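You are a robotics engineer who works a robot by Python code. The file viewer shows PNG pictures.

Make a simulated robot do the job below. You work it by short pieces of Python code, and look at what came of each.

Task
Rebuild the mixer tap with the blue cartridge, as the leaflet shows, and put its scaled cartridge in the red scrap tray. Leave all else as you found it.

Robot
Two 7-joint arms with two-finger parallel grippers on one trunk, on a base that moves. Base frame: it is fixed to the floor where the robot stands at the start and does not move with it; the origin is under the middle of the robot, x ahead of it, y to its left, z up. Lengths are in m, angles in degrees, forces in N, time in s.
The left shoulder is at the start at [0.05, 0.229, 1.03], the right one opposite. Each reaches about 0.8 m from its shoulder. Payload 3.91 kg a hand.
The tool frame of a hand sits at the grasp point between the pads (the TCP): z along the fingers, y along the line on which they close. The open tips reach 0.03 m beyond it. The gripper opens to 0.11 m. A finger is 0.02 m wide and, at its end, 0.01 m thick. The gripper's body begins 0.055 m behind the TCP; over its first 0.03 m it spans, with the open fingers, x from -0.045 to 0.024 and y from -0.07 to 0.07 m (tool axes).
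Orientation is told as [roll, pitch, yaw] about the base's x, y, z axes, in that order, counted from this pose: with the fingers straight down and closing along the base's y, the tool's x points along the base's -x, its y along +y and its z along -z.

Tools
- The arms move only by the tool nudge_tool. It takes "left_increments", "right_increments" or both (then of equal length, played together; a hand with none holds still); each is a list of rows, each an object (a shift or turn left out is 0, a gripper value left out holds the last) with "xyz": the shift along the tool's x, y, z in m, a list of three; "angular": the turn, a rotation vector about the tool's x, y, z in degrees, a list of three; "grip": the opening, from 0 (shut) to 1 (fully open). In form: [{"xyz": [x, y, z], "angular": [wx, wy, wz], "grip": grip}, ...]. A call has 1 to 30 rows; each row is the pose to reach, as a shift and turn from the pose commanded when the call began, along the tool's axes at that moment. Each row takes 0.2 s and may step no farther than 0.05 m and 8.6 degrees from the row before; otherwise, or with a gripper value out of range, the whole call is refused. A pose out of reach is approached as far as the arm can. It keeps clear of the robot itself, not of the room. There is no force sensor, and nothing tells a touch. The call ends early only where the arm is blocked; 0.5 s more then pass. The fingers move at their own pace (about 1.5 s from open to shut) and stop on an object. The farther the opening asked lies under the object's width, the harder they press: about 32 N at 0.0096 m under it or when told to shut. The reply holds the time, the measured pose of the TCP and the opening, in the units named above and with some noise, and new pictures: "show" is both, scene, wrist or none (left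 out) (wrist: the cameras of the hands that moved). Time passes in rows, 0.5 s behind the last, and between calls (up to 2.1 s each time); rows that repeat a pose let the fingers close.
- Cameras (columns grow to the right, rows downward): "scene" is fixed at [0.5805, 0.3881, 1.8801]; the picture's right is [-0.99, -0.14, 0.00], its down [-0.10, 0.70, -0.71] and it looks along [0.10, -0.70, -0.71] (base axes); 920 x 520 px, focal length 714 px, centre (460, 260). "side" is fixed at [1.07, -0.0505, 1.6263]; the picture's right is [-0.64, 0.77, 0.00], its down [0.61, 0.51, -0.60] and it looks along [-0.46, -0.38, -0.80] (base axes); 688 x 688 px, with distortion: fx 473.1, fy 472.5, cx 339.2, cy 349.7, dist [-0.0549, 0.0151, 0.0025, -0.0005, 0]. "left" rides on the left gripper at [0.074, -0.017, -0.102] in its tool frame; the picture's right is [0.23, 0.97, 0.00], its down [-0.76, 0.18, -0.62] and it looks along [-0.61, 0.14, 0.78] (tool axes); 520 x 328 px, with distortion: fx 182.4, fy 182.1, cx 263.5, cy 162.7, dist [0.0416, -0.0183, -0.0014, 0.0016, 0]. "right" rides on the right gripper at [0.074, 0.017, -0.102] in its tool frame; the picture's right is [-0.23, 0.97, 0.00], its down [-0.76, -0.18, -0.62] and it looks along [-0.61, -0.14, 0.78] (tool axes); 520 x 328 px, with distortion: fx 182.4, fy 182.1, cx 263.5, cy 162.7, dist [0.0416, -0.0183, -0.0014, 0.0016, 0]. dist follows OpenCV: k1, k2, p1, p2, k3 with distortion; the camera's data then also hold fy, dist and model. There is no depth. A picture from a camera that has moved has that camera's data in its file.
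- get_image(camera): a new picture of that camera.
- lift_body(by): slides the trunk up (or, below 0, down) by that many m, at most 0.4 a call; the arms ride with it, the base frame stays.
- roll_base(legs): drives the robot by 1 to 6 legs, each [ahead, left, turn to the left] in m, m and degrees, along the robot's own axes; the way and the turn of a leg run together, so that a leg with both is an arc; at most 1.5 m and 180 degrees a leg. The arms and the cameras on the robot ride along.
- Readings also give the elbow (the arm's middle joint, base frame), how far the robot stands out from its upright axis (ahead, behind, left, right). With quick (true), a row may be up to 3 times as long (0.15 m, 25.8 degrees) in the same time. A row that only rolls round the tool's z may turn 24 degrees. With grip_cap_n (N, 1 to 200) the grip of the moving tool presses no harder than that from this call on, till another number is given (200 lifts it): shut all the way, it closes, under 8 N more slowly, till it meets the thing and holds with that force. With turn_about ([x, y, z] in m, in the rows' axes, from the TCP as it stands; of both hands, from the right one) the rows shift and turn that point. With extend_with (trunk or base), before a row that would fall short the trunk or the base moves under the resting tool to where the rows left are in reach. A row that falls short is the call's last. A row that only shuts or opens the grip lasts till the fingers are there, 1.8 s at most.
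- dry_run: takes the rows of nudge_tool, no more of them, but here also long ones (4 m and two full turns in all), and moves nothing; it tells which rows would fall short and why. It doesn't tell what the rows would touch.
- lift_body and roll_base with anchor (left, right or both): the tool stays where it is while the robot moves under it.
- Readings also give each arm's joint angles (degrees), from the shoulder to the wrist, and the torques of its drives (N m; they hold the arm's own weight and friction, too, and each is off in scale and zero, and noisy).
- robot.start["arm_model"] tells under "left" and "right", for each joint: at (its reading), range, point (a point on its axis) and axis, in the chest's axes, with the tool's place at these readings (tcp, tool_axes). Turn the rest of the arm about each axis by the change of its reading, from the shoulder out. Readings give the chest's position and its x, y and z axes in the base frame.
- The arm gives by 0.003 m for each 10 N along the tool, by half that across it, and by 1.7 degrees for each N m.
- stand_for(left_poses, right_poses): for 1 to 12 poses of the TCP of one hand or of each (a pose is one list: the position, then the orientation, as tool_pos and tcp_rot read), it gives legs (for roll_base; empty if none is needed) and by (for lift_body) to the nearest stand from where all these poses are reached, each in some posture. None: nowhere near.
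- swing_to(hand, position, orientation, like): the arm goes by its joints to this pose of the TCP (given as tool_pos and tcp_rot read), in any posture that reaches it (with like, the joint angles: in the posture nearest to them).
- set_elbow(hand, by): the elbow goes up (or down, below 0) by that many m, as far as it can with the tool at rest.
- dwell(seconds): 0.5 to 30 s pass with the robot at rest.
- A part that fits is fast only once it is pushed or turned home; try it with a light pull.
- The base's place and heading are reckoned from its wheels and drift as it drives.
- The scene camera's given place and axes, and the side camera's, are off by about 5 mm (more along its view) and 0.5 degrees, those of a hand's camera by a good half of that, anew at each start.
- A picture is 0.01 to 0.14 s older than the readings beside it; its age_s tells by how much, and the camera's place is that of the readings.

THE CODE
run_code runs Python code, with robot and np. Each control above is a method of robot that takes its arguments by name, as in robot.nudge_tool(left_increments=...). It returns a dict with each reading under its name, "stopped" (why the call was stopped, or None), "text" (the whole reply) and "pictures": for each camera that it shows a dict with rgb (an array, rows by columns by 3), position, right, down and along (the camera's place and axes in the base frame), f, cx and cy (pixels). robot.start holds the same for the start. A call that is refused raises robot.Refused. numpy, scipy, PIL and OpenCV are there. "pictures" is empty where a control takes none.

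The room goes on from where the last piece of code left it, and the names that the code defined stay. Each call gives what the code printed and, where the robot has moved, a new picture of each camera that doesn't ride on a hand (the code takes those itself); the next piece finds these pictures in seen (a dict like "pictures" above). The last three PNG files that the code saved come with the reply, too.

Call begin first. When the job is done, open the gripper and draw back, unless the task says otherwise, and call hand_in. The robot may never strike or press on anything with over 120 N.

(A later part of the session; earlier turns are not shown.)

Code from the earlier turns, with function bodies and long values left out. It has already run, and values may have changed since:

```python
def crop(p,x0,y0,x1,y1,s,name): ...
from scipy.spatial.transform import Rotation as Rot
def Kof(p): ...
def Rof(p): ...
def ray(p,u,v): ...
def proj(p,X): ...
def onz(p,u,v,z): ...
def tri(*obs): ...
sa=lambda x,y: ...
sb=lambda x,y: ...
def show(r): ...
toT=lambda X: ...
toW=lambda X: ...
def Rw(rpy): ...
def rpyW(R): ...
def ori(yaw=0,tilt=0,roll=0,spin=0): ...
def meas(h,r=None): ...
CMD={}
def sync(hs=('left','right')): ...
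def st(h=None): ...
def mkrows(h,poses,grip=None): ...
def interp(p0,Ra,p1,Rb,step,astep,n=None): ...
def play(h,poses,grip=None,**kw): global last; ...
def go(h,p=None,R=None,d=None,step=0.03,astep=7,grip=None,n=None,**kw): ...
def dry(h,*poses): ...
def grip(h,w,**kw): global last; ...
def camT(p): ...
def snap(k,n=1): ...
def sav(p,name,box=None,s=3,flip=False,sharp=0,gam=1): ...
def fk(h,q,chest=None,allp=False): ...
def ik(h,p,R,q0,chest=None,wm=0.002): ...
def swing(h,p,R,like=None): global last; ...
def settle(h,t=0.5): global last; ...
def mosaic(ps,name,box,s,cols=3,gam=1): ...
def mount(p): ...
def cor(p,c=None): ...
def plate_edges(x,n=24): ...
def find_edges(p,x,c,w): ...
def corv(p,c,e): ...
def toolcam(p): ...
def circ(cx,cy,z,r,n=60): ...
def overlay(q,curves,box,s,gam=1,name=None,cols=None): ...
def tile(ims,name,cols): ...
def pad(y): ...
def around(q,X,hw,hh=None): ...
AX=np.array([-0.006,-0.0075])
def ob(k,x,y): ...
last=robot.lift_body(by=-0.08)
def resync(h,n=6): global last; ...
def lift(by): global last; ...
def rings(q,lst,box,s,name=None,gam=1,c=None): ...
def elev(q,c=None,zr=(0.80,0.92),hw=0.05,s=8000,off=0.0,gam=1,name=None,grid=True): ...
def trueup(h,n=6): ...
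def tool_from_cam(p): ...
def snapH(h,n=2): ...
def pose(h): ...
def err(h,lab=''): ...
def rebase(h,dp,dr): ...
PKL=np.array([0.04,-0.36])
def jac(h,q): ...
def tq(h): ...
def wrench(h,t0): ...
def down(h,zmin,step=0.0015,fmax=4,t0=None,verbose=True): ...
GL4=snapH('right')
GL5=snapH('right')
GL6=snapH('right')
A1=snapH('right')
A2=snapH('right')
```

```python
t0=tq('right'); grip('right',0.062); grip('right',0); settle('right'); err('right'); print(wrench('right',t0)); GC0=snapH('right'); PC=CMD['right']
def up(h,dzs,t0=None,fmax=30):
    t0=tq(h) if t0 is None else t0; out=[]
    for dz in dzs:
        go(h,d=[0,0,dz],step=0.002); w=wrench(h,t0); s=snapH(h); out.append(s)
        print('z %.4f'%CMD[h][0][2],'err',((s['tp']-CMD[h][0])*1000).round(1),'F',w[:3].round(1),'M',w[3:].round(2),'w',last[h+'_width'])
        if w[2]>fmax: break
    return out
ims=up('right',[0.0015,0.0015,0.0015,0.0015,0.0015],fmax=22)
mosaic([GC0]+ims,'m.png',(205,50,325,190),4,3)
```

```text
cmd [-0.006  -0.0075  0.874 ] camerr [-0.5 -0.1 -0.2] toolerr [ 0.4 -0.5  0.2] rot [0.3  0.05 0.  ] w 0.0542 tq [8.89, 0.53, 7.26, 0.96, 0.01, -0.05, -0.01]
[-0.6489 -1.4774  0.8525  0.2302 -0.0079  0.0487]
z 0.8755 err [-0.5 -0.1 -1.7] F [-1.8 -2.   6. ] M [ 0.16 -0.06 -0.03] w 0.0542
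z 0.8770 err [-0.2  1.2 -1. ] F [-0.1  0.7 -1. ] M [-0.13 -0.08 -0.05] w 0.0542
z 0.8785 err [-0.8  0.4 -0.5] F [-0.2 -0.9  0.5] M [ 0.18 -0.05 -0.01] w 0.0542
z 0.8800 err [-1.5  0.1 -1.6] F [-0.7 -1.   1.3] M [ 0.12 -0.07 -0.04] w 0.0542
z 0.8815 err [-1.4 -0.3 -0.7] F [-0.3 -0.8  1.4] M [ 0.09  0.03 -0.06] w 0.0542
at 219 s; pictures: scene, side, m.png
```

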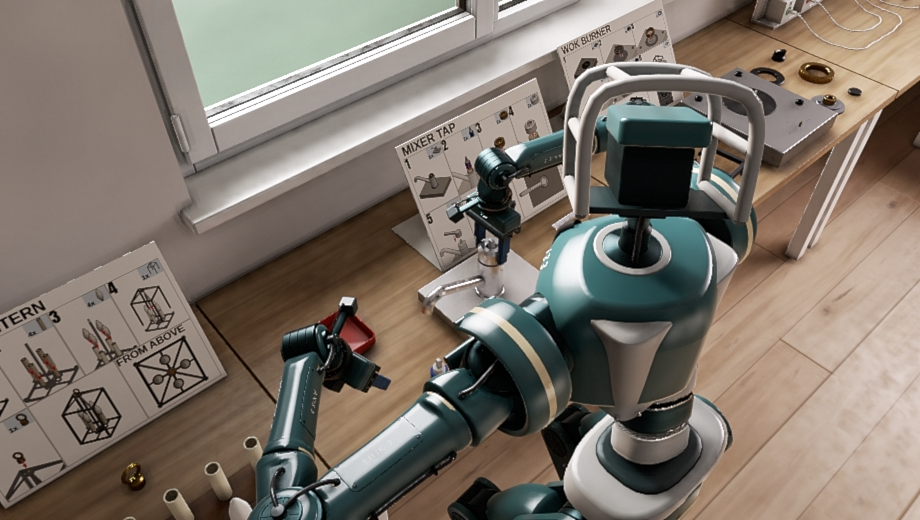

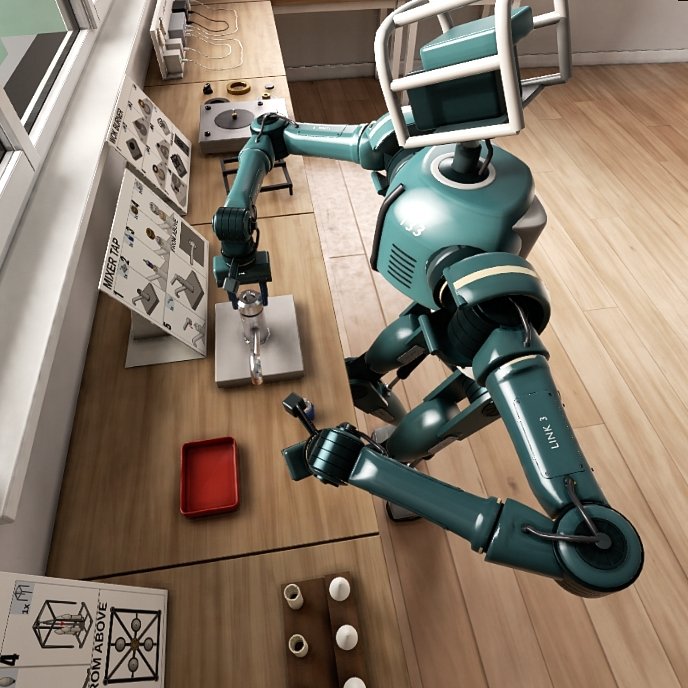

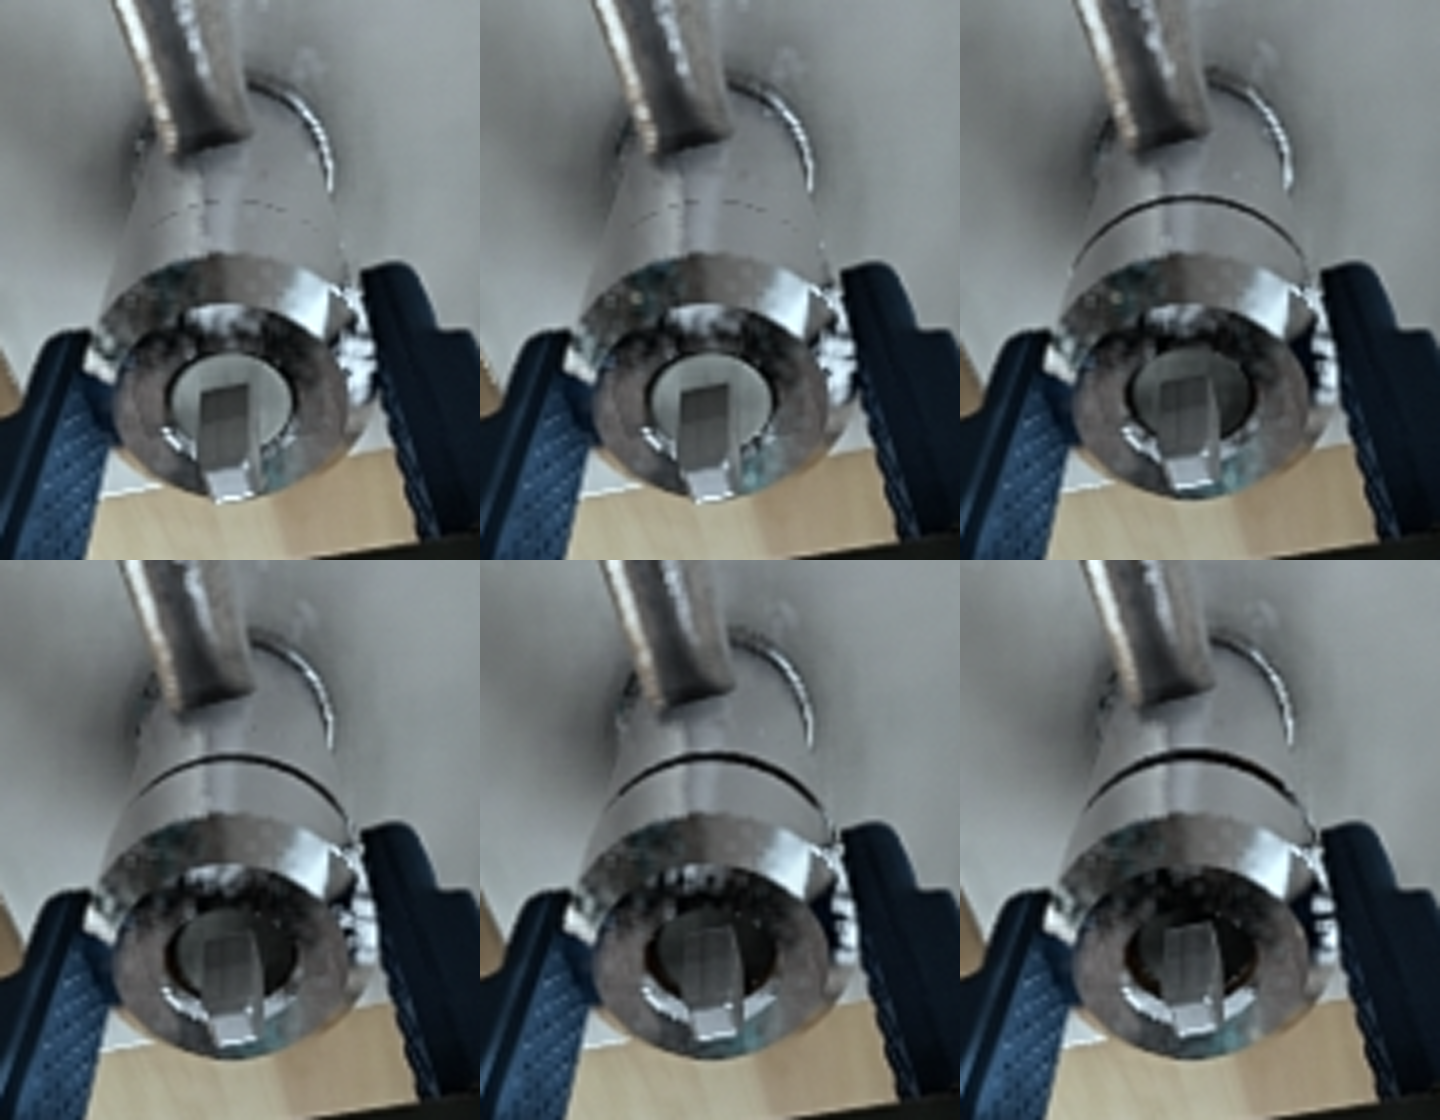

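```python
go('right',[*AX,0.905],step=0.003); GC1=snapH('right'); go('right',[*AX,0.93],step=0.005); GC2=snapH('right'); go('right',[*AX,0.955],step=0.01); GC3=snapH('right')
PKC=np.array([0.04,-0.195])
go('right',[0.03,-0.15,0.95],step=0.02); go('right',[*PKC,0.86],step=0.02); go('right',[*PKC,0.76],step=0.015); go('right',[*PKC,0.752],step=0.004); down('right',0.738,fmax=3)
GC4=snapH('right'); mosaic([GC1,GC2,GC3,GC4],'m.png',(205,30,325,190),4,4)
```

```text
z 0.7505 err [-0.4  0.5 -0. ] F [ 1.1  0.3 -0.6] M [-0.07  0.14  0.04]
z 0.7490 err [ 0.4 -0.3 -0.3] F [ 0.2  0.5 -0.4] M [-0.14  0.    0.02]
z 0.7475 err [-0.2  0.6 -0.2] F [ 0.3  0.2 -0.5] M [-0.1  -0.01  0.02]
z 0.7460 err [-0.6  1.3 -0.1] F [ 0.8 -0.  -0.2] M [0.07 0.2  0.05]
z 0.7445 err [-0.8  0.8  0.3] F [ 0.4  0.4 -1.3] M [-0.17 -0.07 -0.02]
z 0.7430 err [-0.8  0.7  1.8] F [ 2.7  0.7 -5.5] M [0.02 0.3  0.06]
at 233 s; pictures: scene, side, m.png
```

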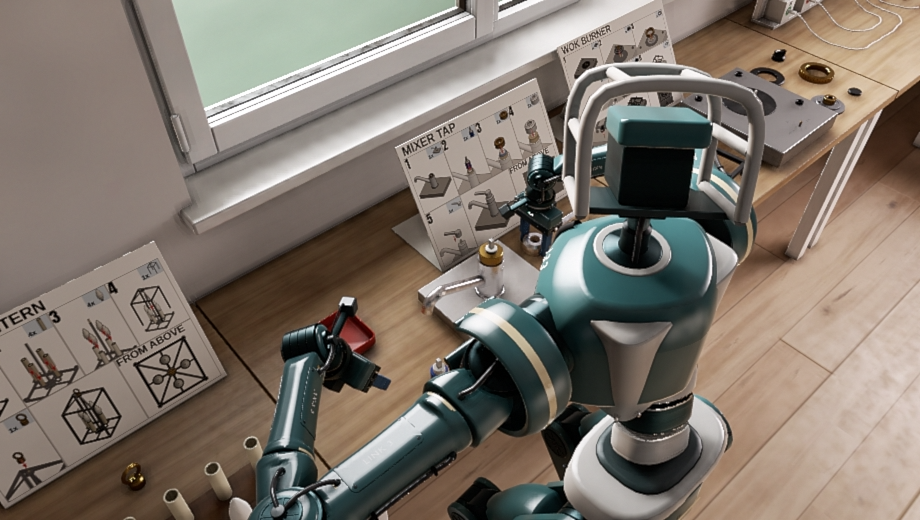

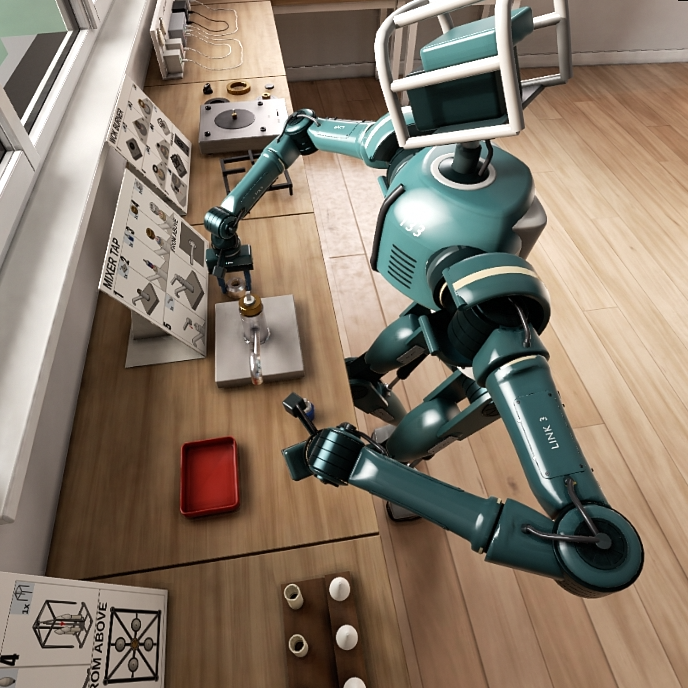

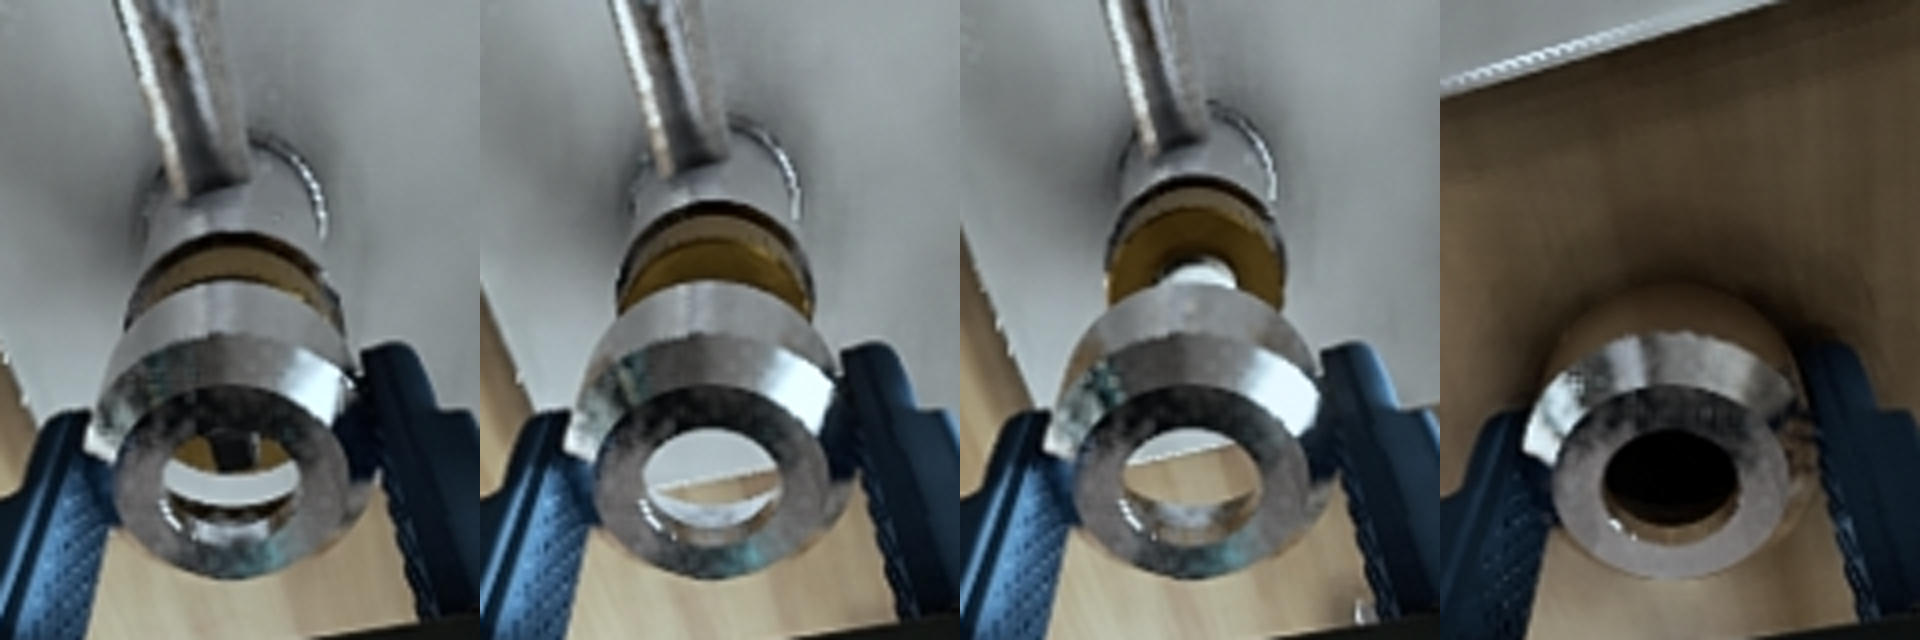

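```python
go('right',[*PKC,0.7447],step=0.003); err('right'); PCpark=CMD['right']
grip('right',0.059); grip('right',0.08); GC5=snapH('right')
go('right',[*PKC,0.86],step=0.015); GC6=snapH('right'); go('right',[0.03,-0.14,0.97],step=0.02); go('right',R=ori(0),astep=15,grip=1)
Rv=ori(25,55,0,0); Pv=np.array([-0.045,-0.04,0.875])
def sideview():
    go('right',[-0.03,-0.10,0.97],Rv,step=0.02,astep=6); go('right',[-0.06,-0.06,0.91],step=0.015); go('right',Pv,step=0.01); settle('right'); st('right'); return snapH('right',4)
def sideback():
    go('right',[-0.06,-0.06,0.91],step=0.015); go('right',[-0.03,-0.10,0.97],step=0.02); go('right',[0.02,-0.10,0.99],ori(0),step=0.02,astep=6); st('right')
dry('right',([-0.03,-0.10,0.97],Rv),([-0.06,-0.06,0.91],Rv),(Pv,Rv))
V1=sideview(); elev(cor(V1),off=0.024,name='r.png',s=10000,zr=(0.81,0.90))
mosaic([GC5,GC6],'m.png',(205,30,325,190),4,2)
```

```text
cmd [ 0.04   -0.195   0.7447] camerr [-0.9  0.8  0.1] toolerr [-0.3  0.6  0.4] rot [ 0.26  0.01 -0.05] w 0.0542 tq [8.42, 3.67, 6.75, 1.91, 0.01, 0.05, 0.1]
right hand would fall short: row 1, 2, 3 (row 1: joint 4 at its end (1 is at the shoulder); short by 0.017 m and 14.0 degrees; the last pose is in reach with the trunk moved by 0.05 m; with extend_with the robot looks for a place from which the rows are in reach)
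right p [-0.0073 -0.0909  0.9293] rpy [  3.1 -42.7  17.6] err mm [ 37.7 -50.9  54.3] rot err [-2.6 12.2 -5. ] w 0.1098 q [72.6, 71.5, -83.5, 141.6, -136.4, 61.3, -118.9] tq [4.89, 2.29, 6.06, 1.44, -0.59, -0.43, 0.06] elb [-0.25 -0.42  1.08]
at 245 s; pictures: scene, side, r.png, m.png
```

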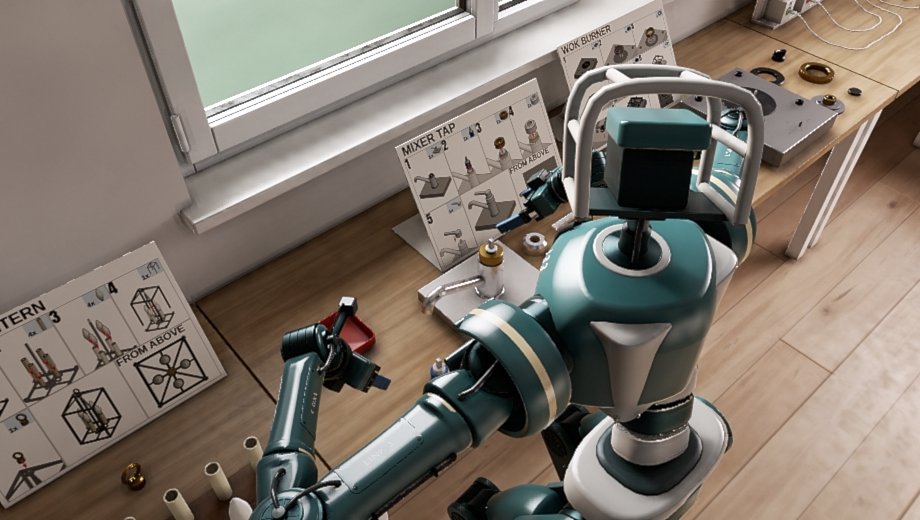

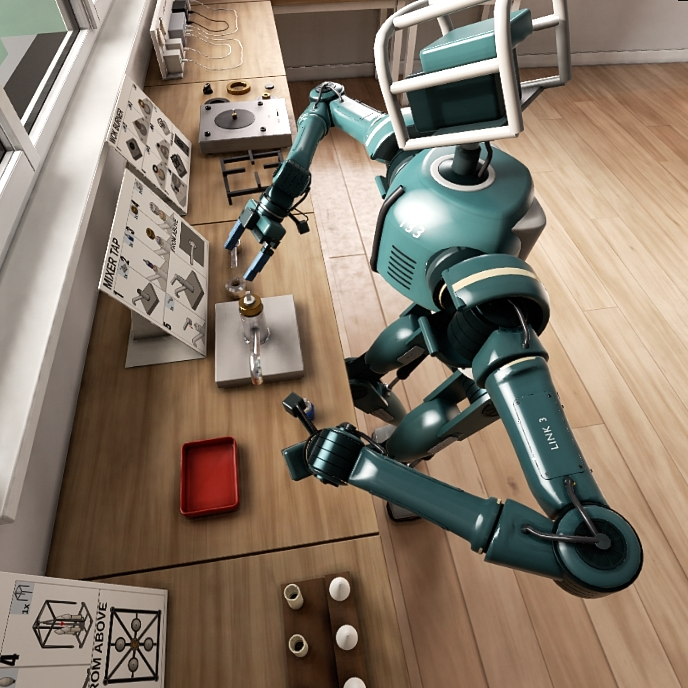

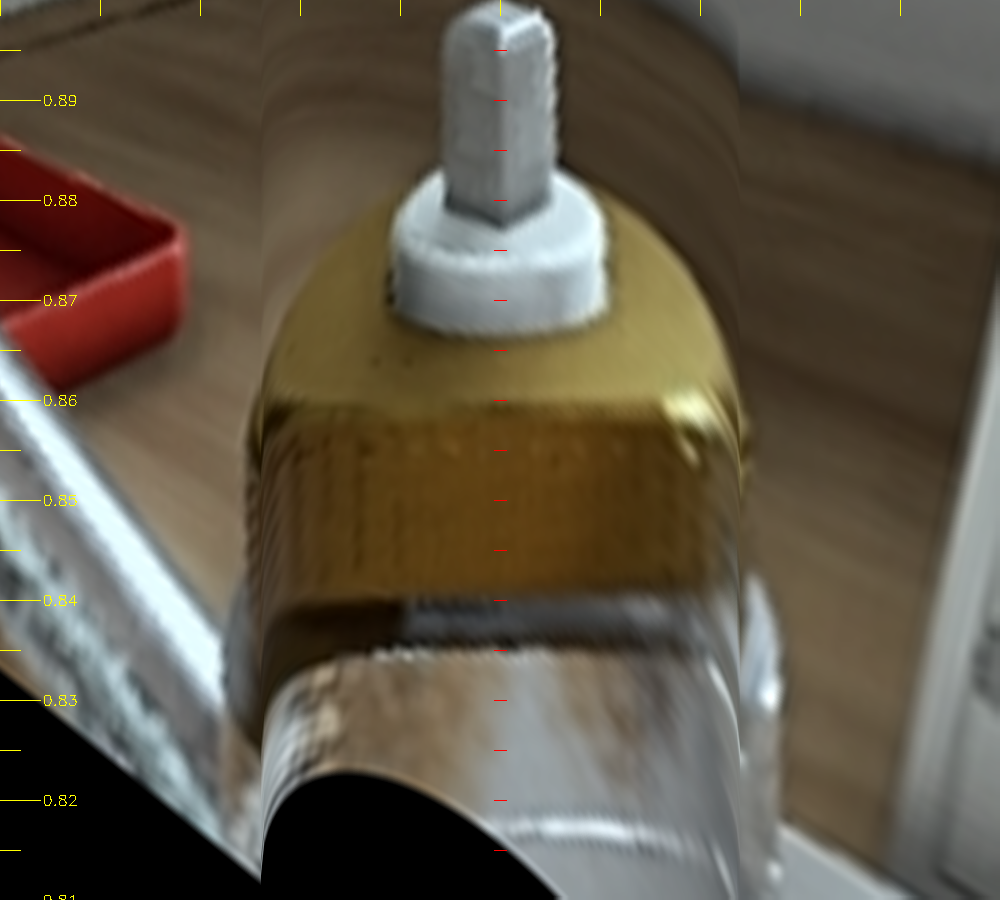

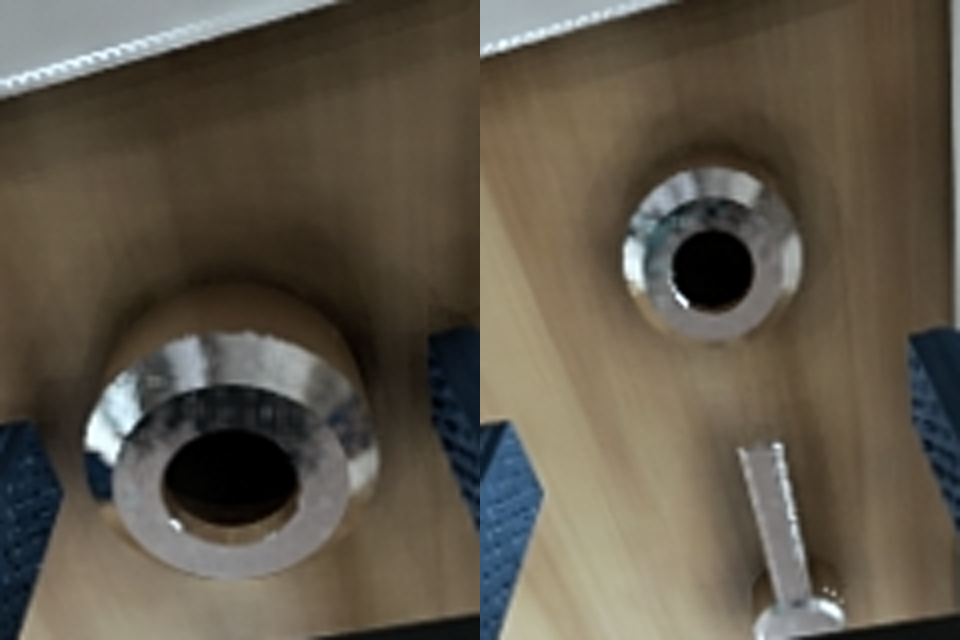

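```python
_play=play
def play(h,poses,grip=None,tol=0.012,**kw):
    ok=_play(h,poses,grip,**kw)
    p,R=meas(h); e=np.linalg.norm(p-CMD[h][0]); a=np.degrees(Rot.from_matrix(R@CMD[h][1].T).magnitude())
    if not ok or e>tol or a>4:
        print('OFF',h,(p-CMD[h][0])*1000,a,last['text'][:300]); 
        CMD[h]=pose(h); raise RuntimeError('move fell short or was blocked')
    return ok
CMD['right']=pose('right')
go('right',[0.02,-0.10,0.99],ori(0),step=0.02,astep=6); st('right')
go('right',[*AX,0.99],step=0.02); go('right',R=ori(-90.3),astep=15,grip=0.075/0.11)
def trueup(h,offs=((0,0,0.012),(0,0,0.004),(0,0,0.016),(0,0,0.008),(0,0,0.02),(0,0,0))):
    p0,Rr=CMD[h]; es=[];rs=[]
    for o in offs:
        go(h,p0+o,step=0.01); p,R=pose(h); p2,R2=meas(h)
        es.append((p+p2)/2-CMD[h][0]); rs.append((Rot.from_matrix(R@Rr.T).as_rotvec()+Rot.from_matrix(R2@Rr.T).as_rotvec())/2)
    print('bias mm',(np.mean(es,0)*1000).round(2),'sd',(np.std(es,0)*1000).round(2),'deg',np.degrees(np.mean(rs,0)).round(2))
    return np.mean(es,0),np.mean(rs,0)
go('right',[*AX,0.92],step=0.015); rebase('right',*trueup('right')); trueup('right'); st('right')
```

```text
right p [ 0.0217 -0.0993  0.9901] rpy [0.1 0.  0.2] err mm [1.7 0.7 0.1] rot err [0.1 0.  0.2] w 0.1098 q [91.0, 48.8, -79.4, 108.7, -85.7, 100.4, -119.8] tq [8.29, 0.67, 7.2, -0.78, 0.0, -0.02, -0.02] elb [-0.14 -0.35  1.13]
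bias mm [ 0.43 -0.02 -0.02] sd [0.39 0.49 0.33] deg [-0.06  0.13  0.2 ]
bias mm [-0.01  0.28  0.13] sd [0.38 0.27 0.21] deg [ 0.27 -0.19  0.11]
right p [-0.0058 -0.0072  0.9204] rpy [  0.2   0.2 -90.2] err mm [0.2 0.3 0.4] rot err [ 0.2 -0.2  0.1] w 0.0748 q [88.7, 36.4, -89.6, 112.1, -91.2, 89.8, -14.0] tq [8.59, 0.68, 7.25, 0.41, -0.08, -0.11, 0.04] elb [-0.1  -0.29  1.11]
at 262 s; pictures: scene, side
```

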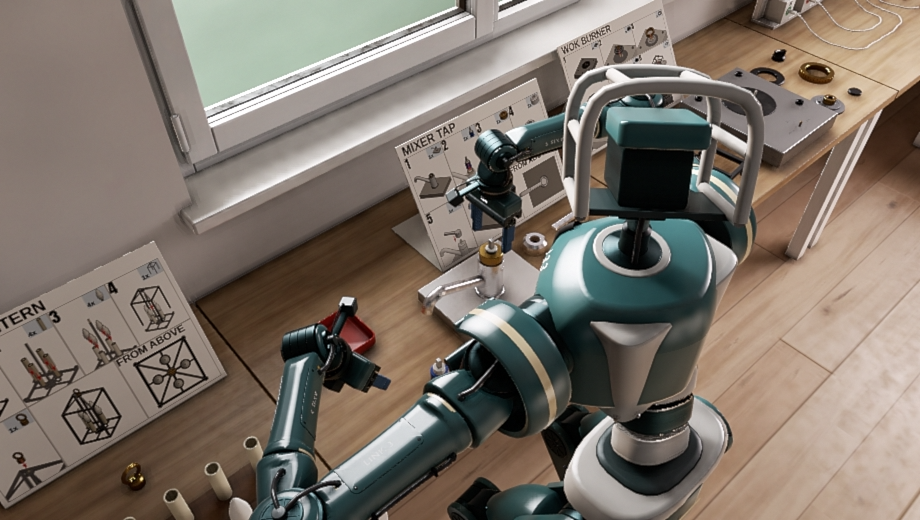

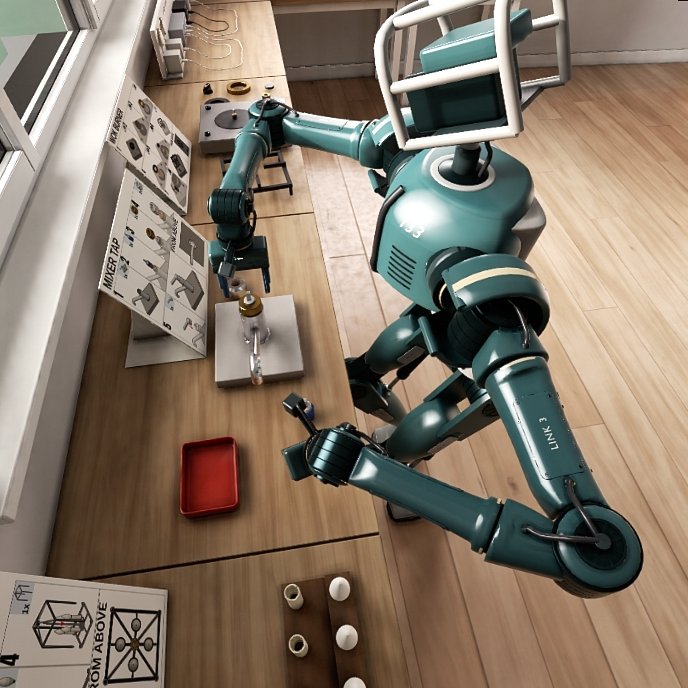

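```python
ZN=0.874
go('right',[*AX,ZN],step=0.008); NR={}
for yaw in [-90,0,-90,-180,-260]:
    go('right',R=ori(yaw),astep=15); settle('right'); NR[yaw]=snapH('right',3); err('right',yaw)
tile([rings(cor(NR[y]),[(0.860,0.024),(0.869,0.011),(0.84,0.0275)],(205,70,325,190),6) for y in NR],'m.png',2)
t0=tq('right'); grip('right',0.056); grip('right',0); settle('right'); err('right'); print(wrench('right',t0)); GN0=snapH('right')
ims=up('right',[0.0015,0.0015,0.0015],fmax=12)
```

```text
-90 cmd [-0.006  -0.0075  0.874 ] camerr [-0.4  0.3 -0.4] toolerr [ 0.3 -0.6  0.1] rot [ 0.26 -0.24 -0.27] w 0.0748 tq [8.97, 0.64, 7.12, 0.63, 0.01, -0.05, 0.05]
0 cmd [-0.006  -0.0075  0.874 ] camerr [-0.   1.2  0.2] toolerr [ 0.5 -0.6  0.2] rot [ 0.25  0.13 -0.18] w 0.0748 tq [8.56, 0.53, 7.25, 0.45, 0.01, -0.01, 0.09]
-90 cmd [-0.006  -0.0075  0.874 ] camerr [-0.5 -0.3  0.7] toolerr [ 0.3 -0.8  0.1] rot [ 0.21 -0.1  -0.14] w 0.0748 tq [9.04, 0.36, 7.15, 0.58, -0.01, -0.03, -0.03]
-180 cmd [-0.006  -0.0075  0.874 ] camerr [-0.3  1.   0.2] toolerr [ 0.2 -0.3  0.3] rot [ 0.17 -0.14 -0.06] w 0.0748 tq [9.05, 0.4, 7.16, 0.87, -0.01, -0.03, -0.02]
-260 cmd [-0.006  -0.0075  0.874 ] camerr [-0.5  1.5  0.1] toolerr [ 0.6 -0.4  0.1] rot [ 0.1   0.12 -0.12] w 0.0748 tq [8.94, 0.42, 7.15, 1.16, 0.01, 0.03, -0.02]
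 cmd [-0.006  -0.0075  0.874 ] camerr [-0.6  1.5  0.1] toolerr [ 0.4 -0.4  0.1] rot [ 0.09  0.17 -0.09] w 0.0486 tq [8.74, 0.4, 7.27, 0.86, 0.21, 0.05, -0.05]
[0.7637 0.0756 0.1234 0.0223 0.335  0.0287]
z 0.8755 err [-0.6  1.5 -1.4] F [-3.2 -2.   3.2] M [ 0.2  -0.76 -0.2 ] w 0.0486
z 0.8770 err [-0.6  1.5 -2.9] F [-3.4 -2.3  8.1] M [ 0.12 -0.76 -0.2 ] w 0.0486
z 0.8785 err [-0.6  1.5 -4.4] F [-3.4 -2.6 11.4] M [ 0.18 -0.69 -0.17] w 0.0486
at 276 s; pictures: scene, side, m.png
```

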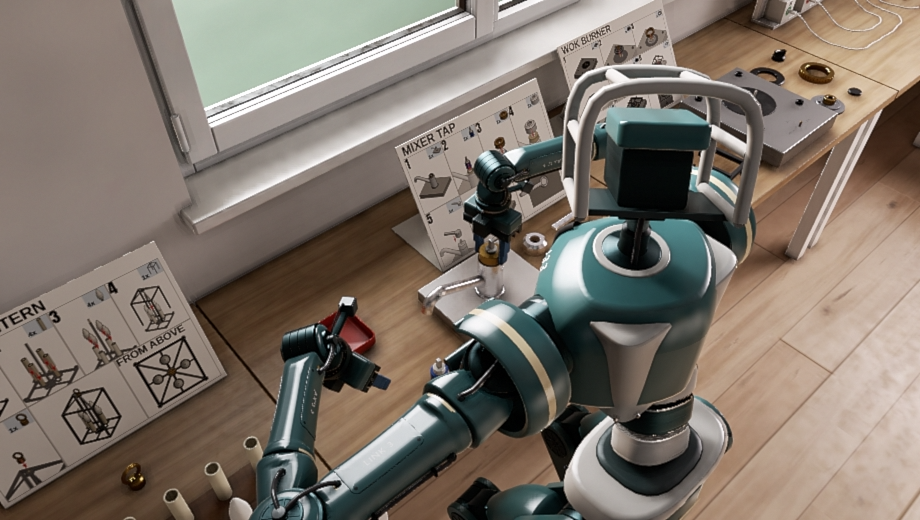

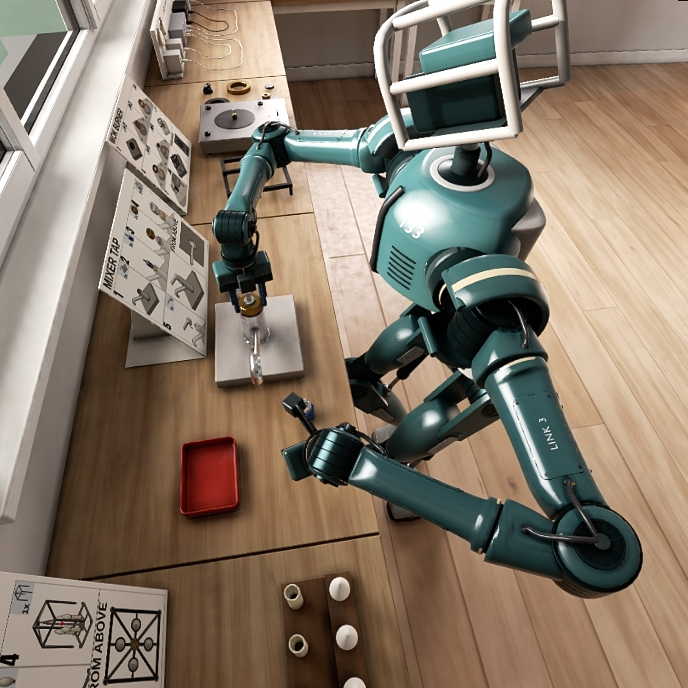

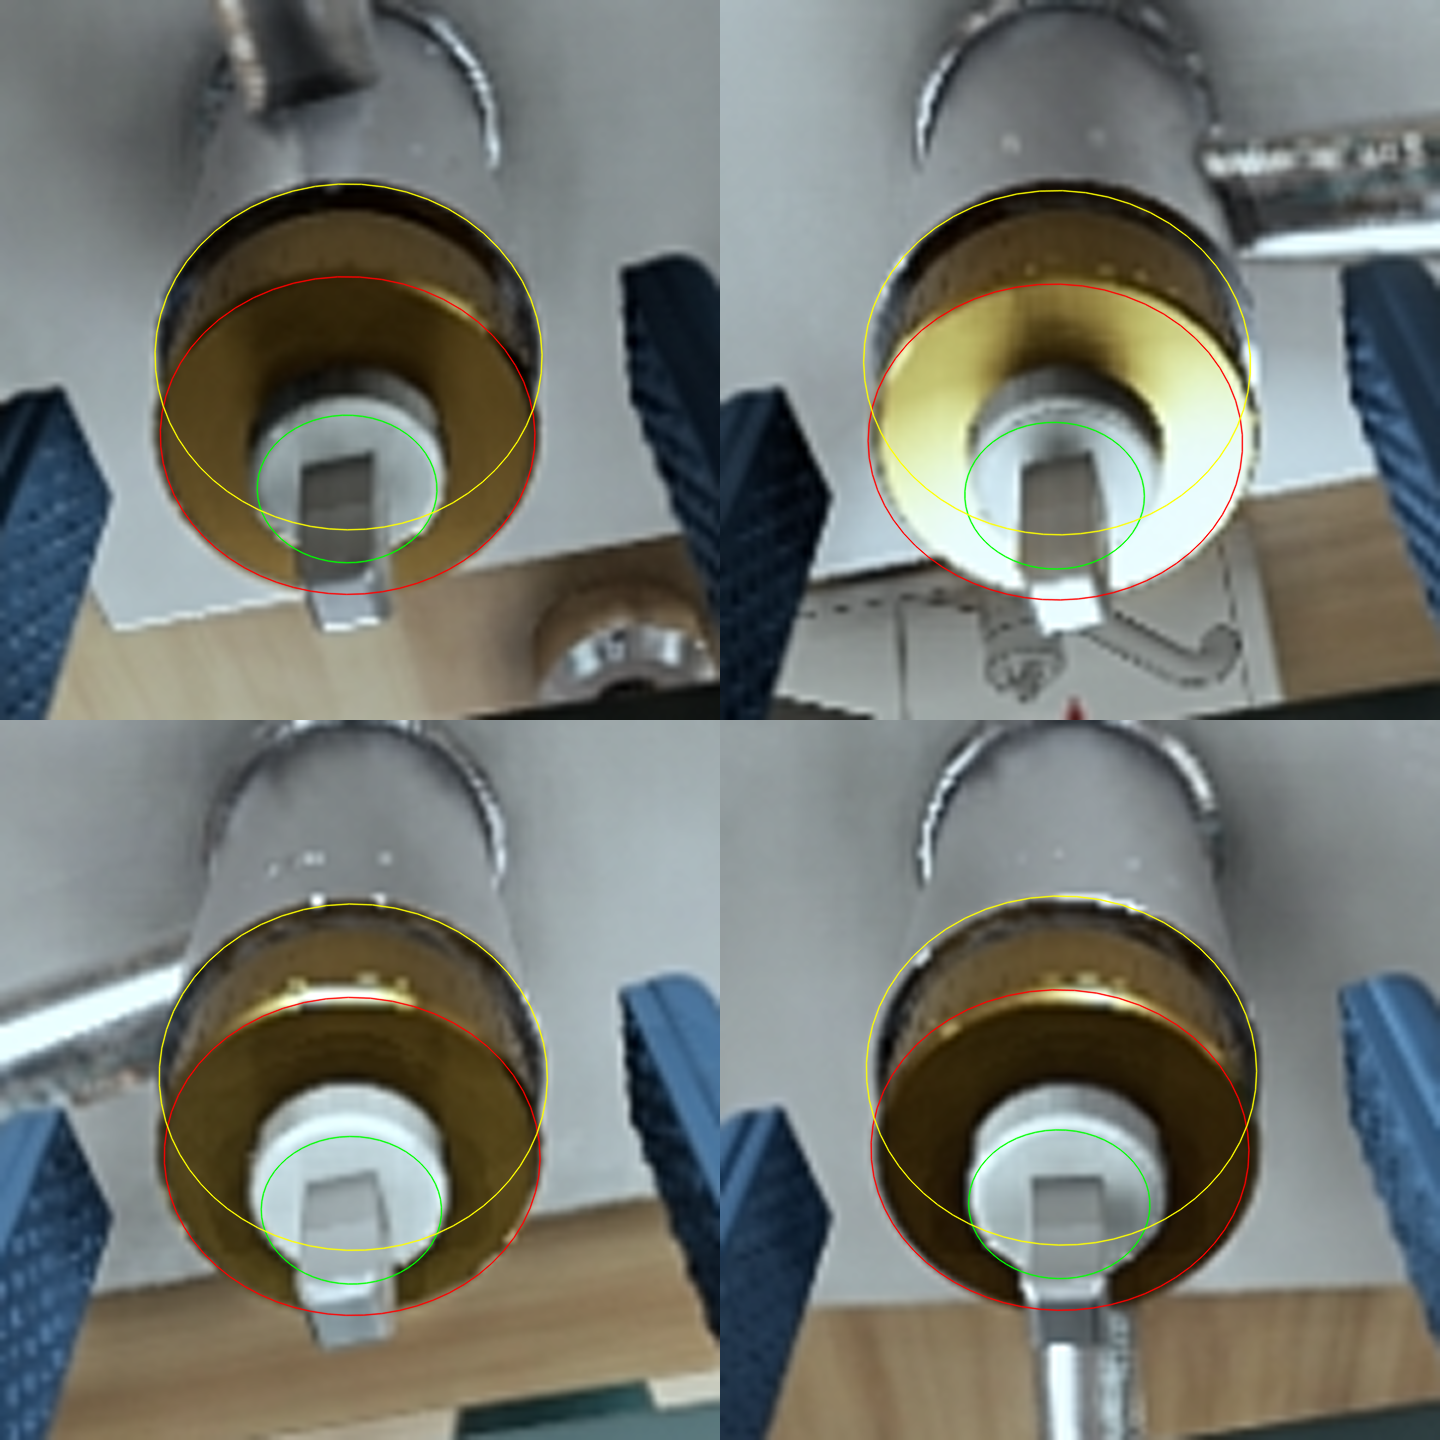

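```python
go('right',[*AX,ZN+0.0005],step=0.003); YAW=-260
def turn(h,dy,dz=0,astep=4,t0=None):
    global YAW
    YAW+=dy; go(h,d=[0,0,dz],R=ori(YAW),astep=astep); s=snapH(h); w=wrench(h,T0 if t0 is None else t0)
    print('yaw %.0f'%YAW,'z %.4f'%CMD[h][0][2],'err',((s['tp']-CMD[h][0])*1000).round(1),'rot',np.degrees(Rot.from_matrix(s['tR']@CMD[h][1].T).as_rotvec()).round(1),'F',w[:3].round(1),'t7 %.2f'%tq(h)[6],'w',last[h+'_width']); return s
T0=t0; ims=[turn('right',dy) for dy in [2,2,3,5,8,10]]
mosaic(ims,'m.png',(205,70,325,190),4,3)
```

```text
yaw -258 z 0.8745 err [-1.4  1.1 -0.1] rot [0.1 0.2 0. ] F [-1.3 -2.   6.7] t7 0.07 w 0.0486
yaw -256 z 0.8745 err [-1.1  0.7  0.1] rot [ 0.1  0.2 -0.1] F [ 0.5 -1.6  5.1] t7 -0.16 w 0.0486
yaw -253 z 0.8745 err [ 0.5  0.6 -1. ] rot [ 0.1  0.2 -0.4] F [0.9 0.6 5.3] t7 -0.15 w 0.0486
yaw -248 z 0.8745 err [-0.3  1.4 -0.9] rot [ 0.3  0.1 -0.4] F [-0.3 -1.5  5.2] t7 -0.07 w 0.0484
yaw -240 z 0.8745 err [-1.7  0.4 -0.5] rot [ 0.3  0.1 -0.4] F [ 1.1 -1.3  5.8] t7 -0.10 w 0.0484
yaw -230 z 0.8745 err [-0.7  1.8 -0.5] rot [ 0.2  0.2 -0.4] F [ 1.3 -0.6  2.6] t7 -0.07 w 0.0484
at 281 s; pictures: scene, side, m.png
```

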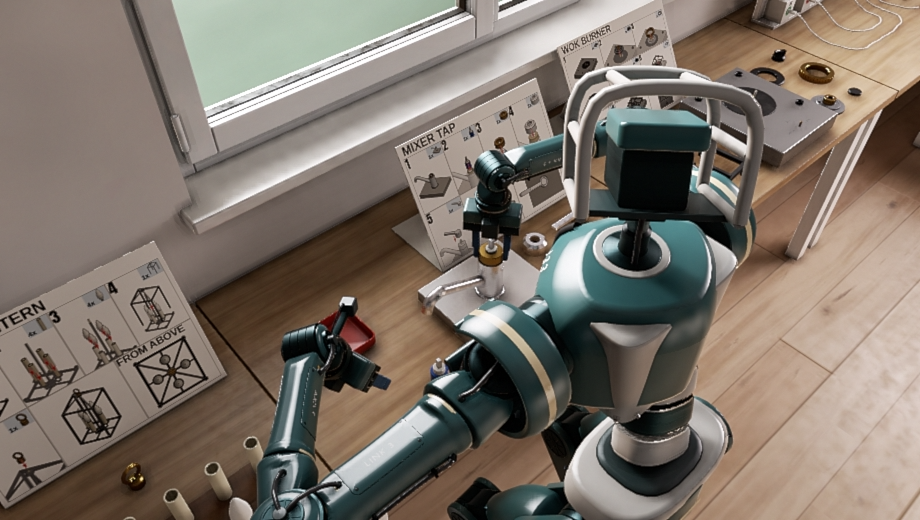

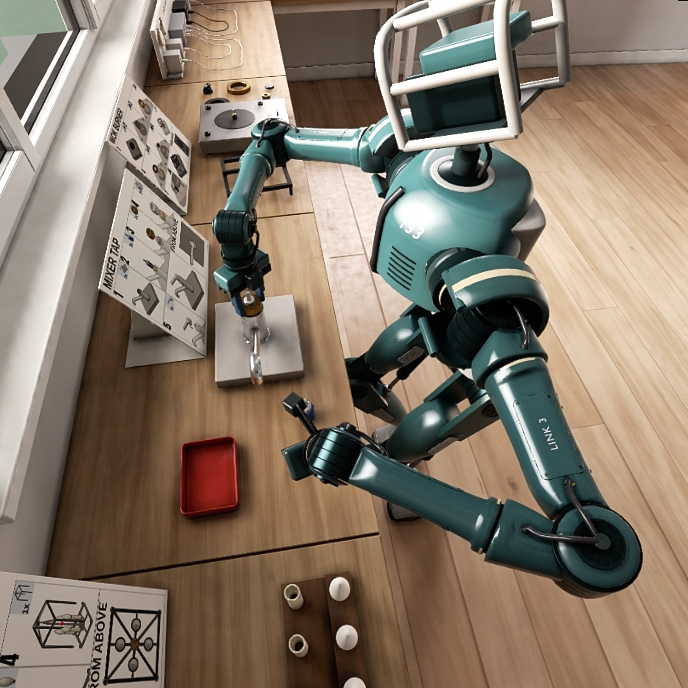

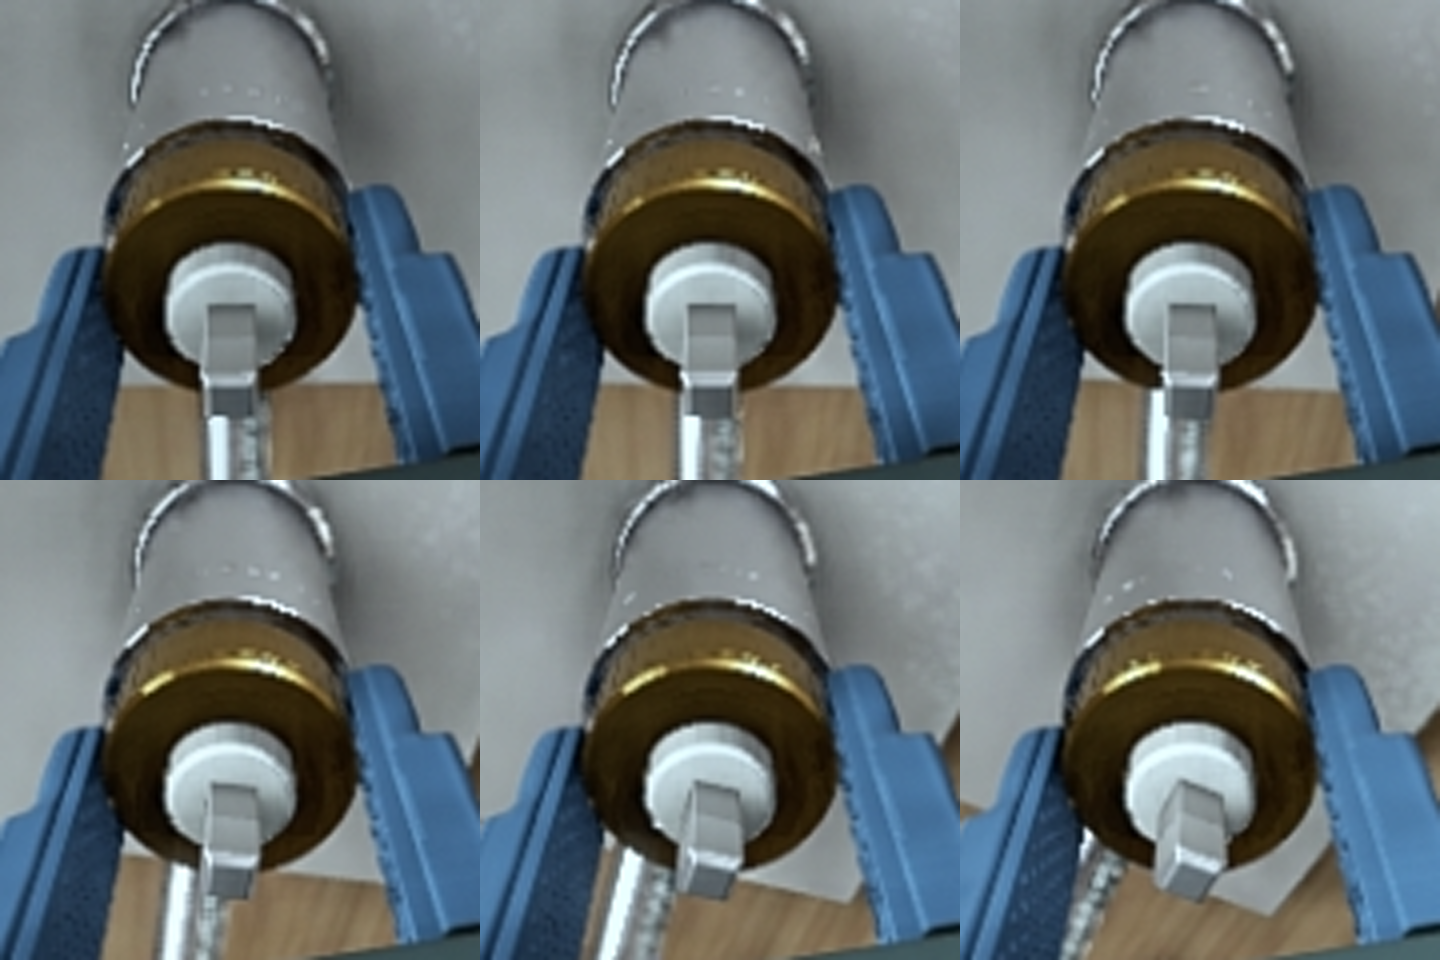

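```python
ims=[]
for i in range(12):
    w=wrench('right',T0); dz=float(np.clip((4-w[2])*0.0003*0.7,-0.0005,0.0015))
    ims.append(turn('right',15,dz,astep=5))
    if CMD['right'][0][2]>ZN+0.012: break
mosaic(ims[1::2],'m.png',(205,70,325,190),4,3)
```

```text
yaw -215 z 0.8748 err [-0.   1.2  0.1] rot [ 0.1  0.3 -0.2] F [1.7 0.7 4.3] t7 -0.04 w 0.0484
yaw -200 z 0.8747 err [0.2 1.5 0.3] rot [ 0.  -0.  -0.1] F [3.9 3.  5. ] t7 -0.07 w 0.0484
yaw -185 z 0.8745 err [-0.2  0.5 -0. ] rot [0.1 0.2 0.1] F [2.7 0.9 4.6] t7 -0.06 w 0.0484
yaw -170 z 0.8744 err [-1.3 -0.6  0.1] rot [ 0.   0.1 -0. ] F [4.9 4.3 3. ] t7 -0.03 w 0.0484
yaw -155 z 0.8746 err [-1.9  0.5  0.6] rot [0.  0.2 0. ] F [5.5 4.8 4.9] t7 -0.08 w 0.0484
yaw -140 z 0.8744 err [-0.7 -1.1  0.4] rot [ 0.  -0.1  0.1] F [4.4 2.4 2.6] t7 -0.07 w 0.0484
yaw -125 z 0.8747 err [-1.3  1.  -1.1] rot [-0.   0.1 -0.1] F [4.  6.2 2.7] t7 -0.08 w 0.0484
yaw -110 z 0.8750 err [-0.3  1.  -0.9] rot [-0.1  0.  -0. ] F [1.1 4.1 5.6] t7 -0.06 w 0.0484
yaw -95 z 0.8746 err [ 0.3  0.1 -0.8] rot [ 0.1 -0.1  0. ] F [0.6 4.3 3.6] t7 -0.03 w 0.0484
yaw -80 z 0.8747 err [-0.2 -0.  -0.6] rot [ 0.2 -0.  -0.2] F [0.5 4.6 3.8] t7 -0.05 w 0.0484
yaw -65 z 0.8748 err [ 0.2 -0.7 -0.2] rot [ 0.1  0.  -0.2] F [-0.4  4.5  2.8] t7 -0.09 w 0.0484
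yaw -50 z 0.8750 err [ 0.3  0.  -0.4] rot [0.  0.1 0.1] F [-1.   4.1  5.5] t7 -0.02 w 0.0484
at 292 s; pictures: scene, side, m.png
```

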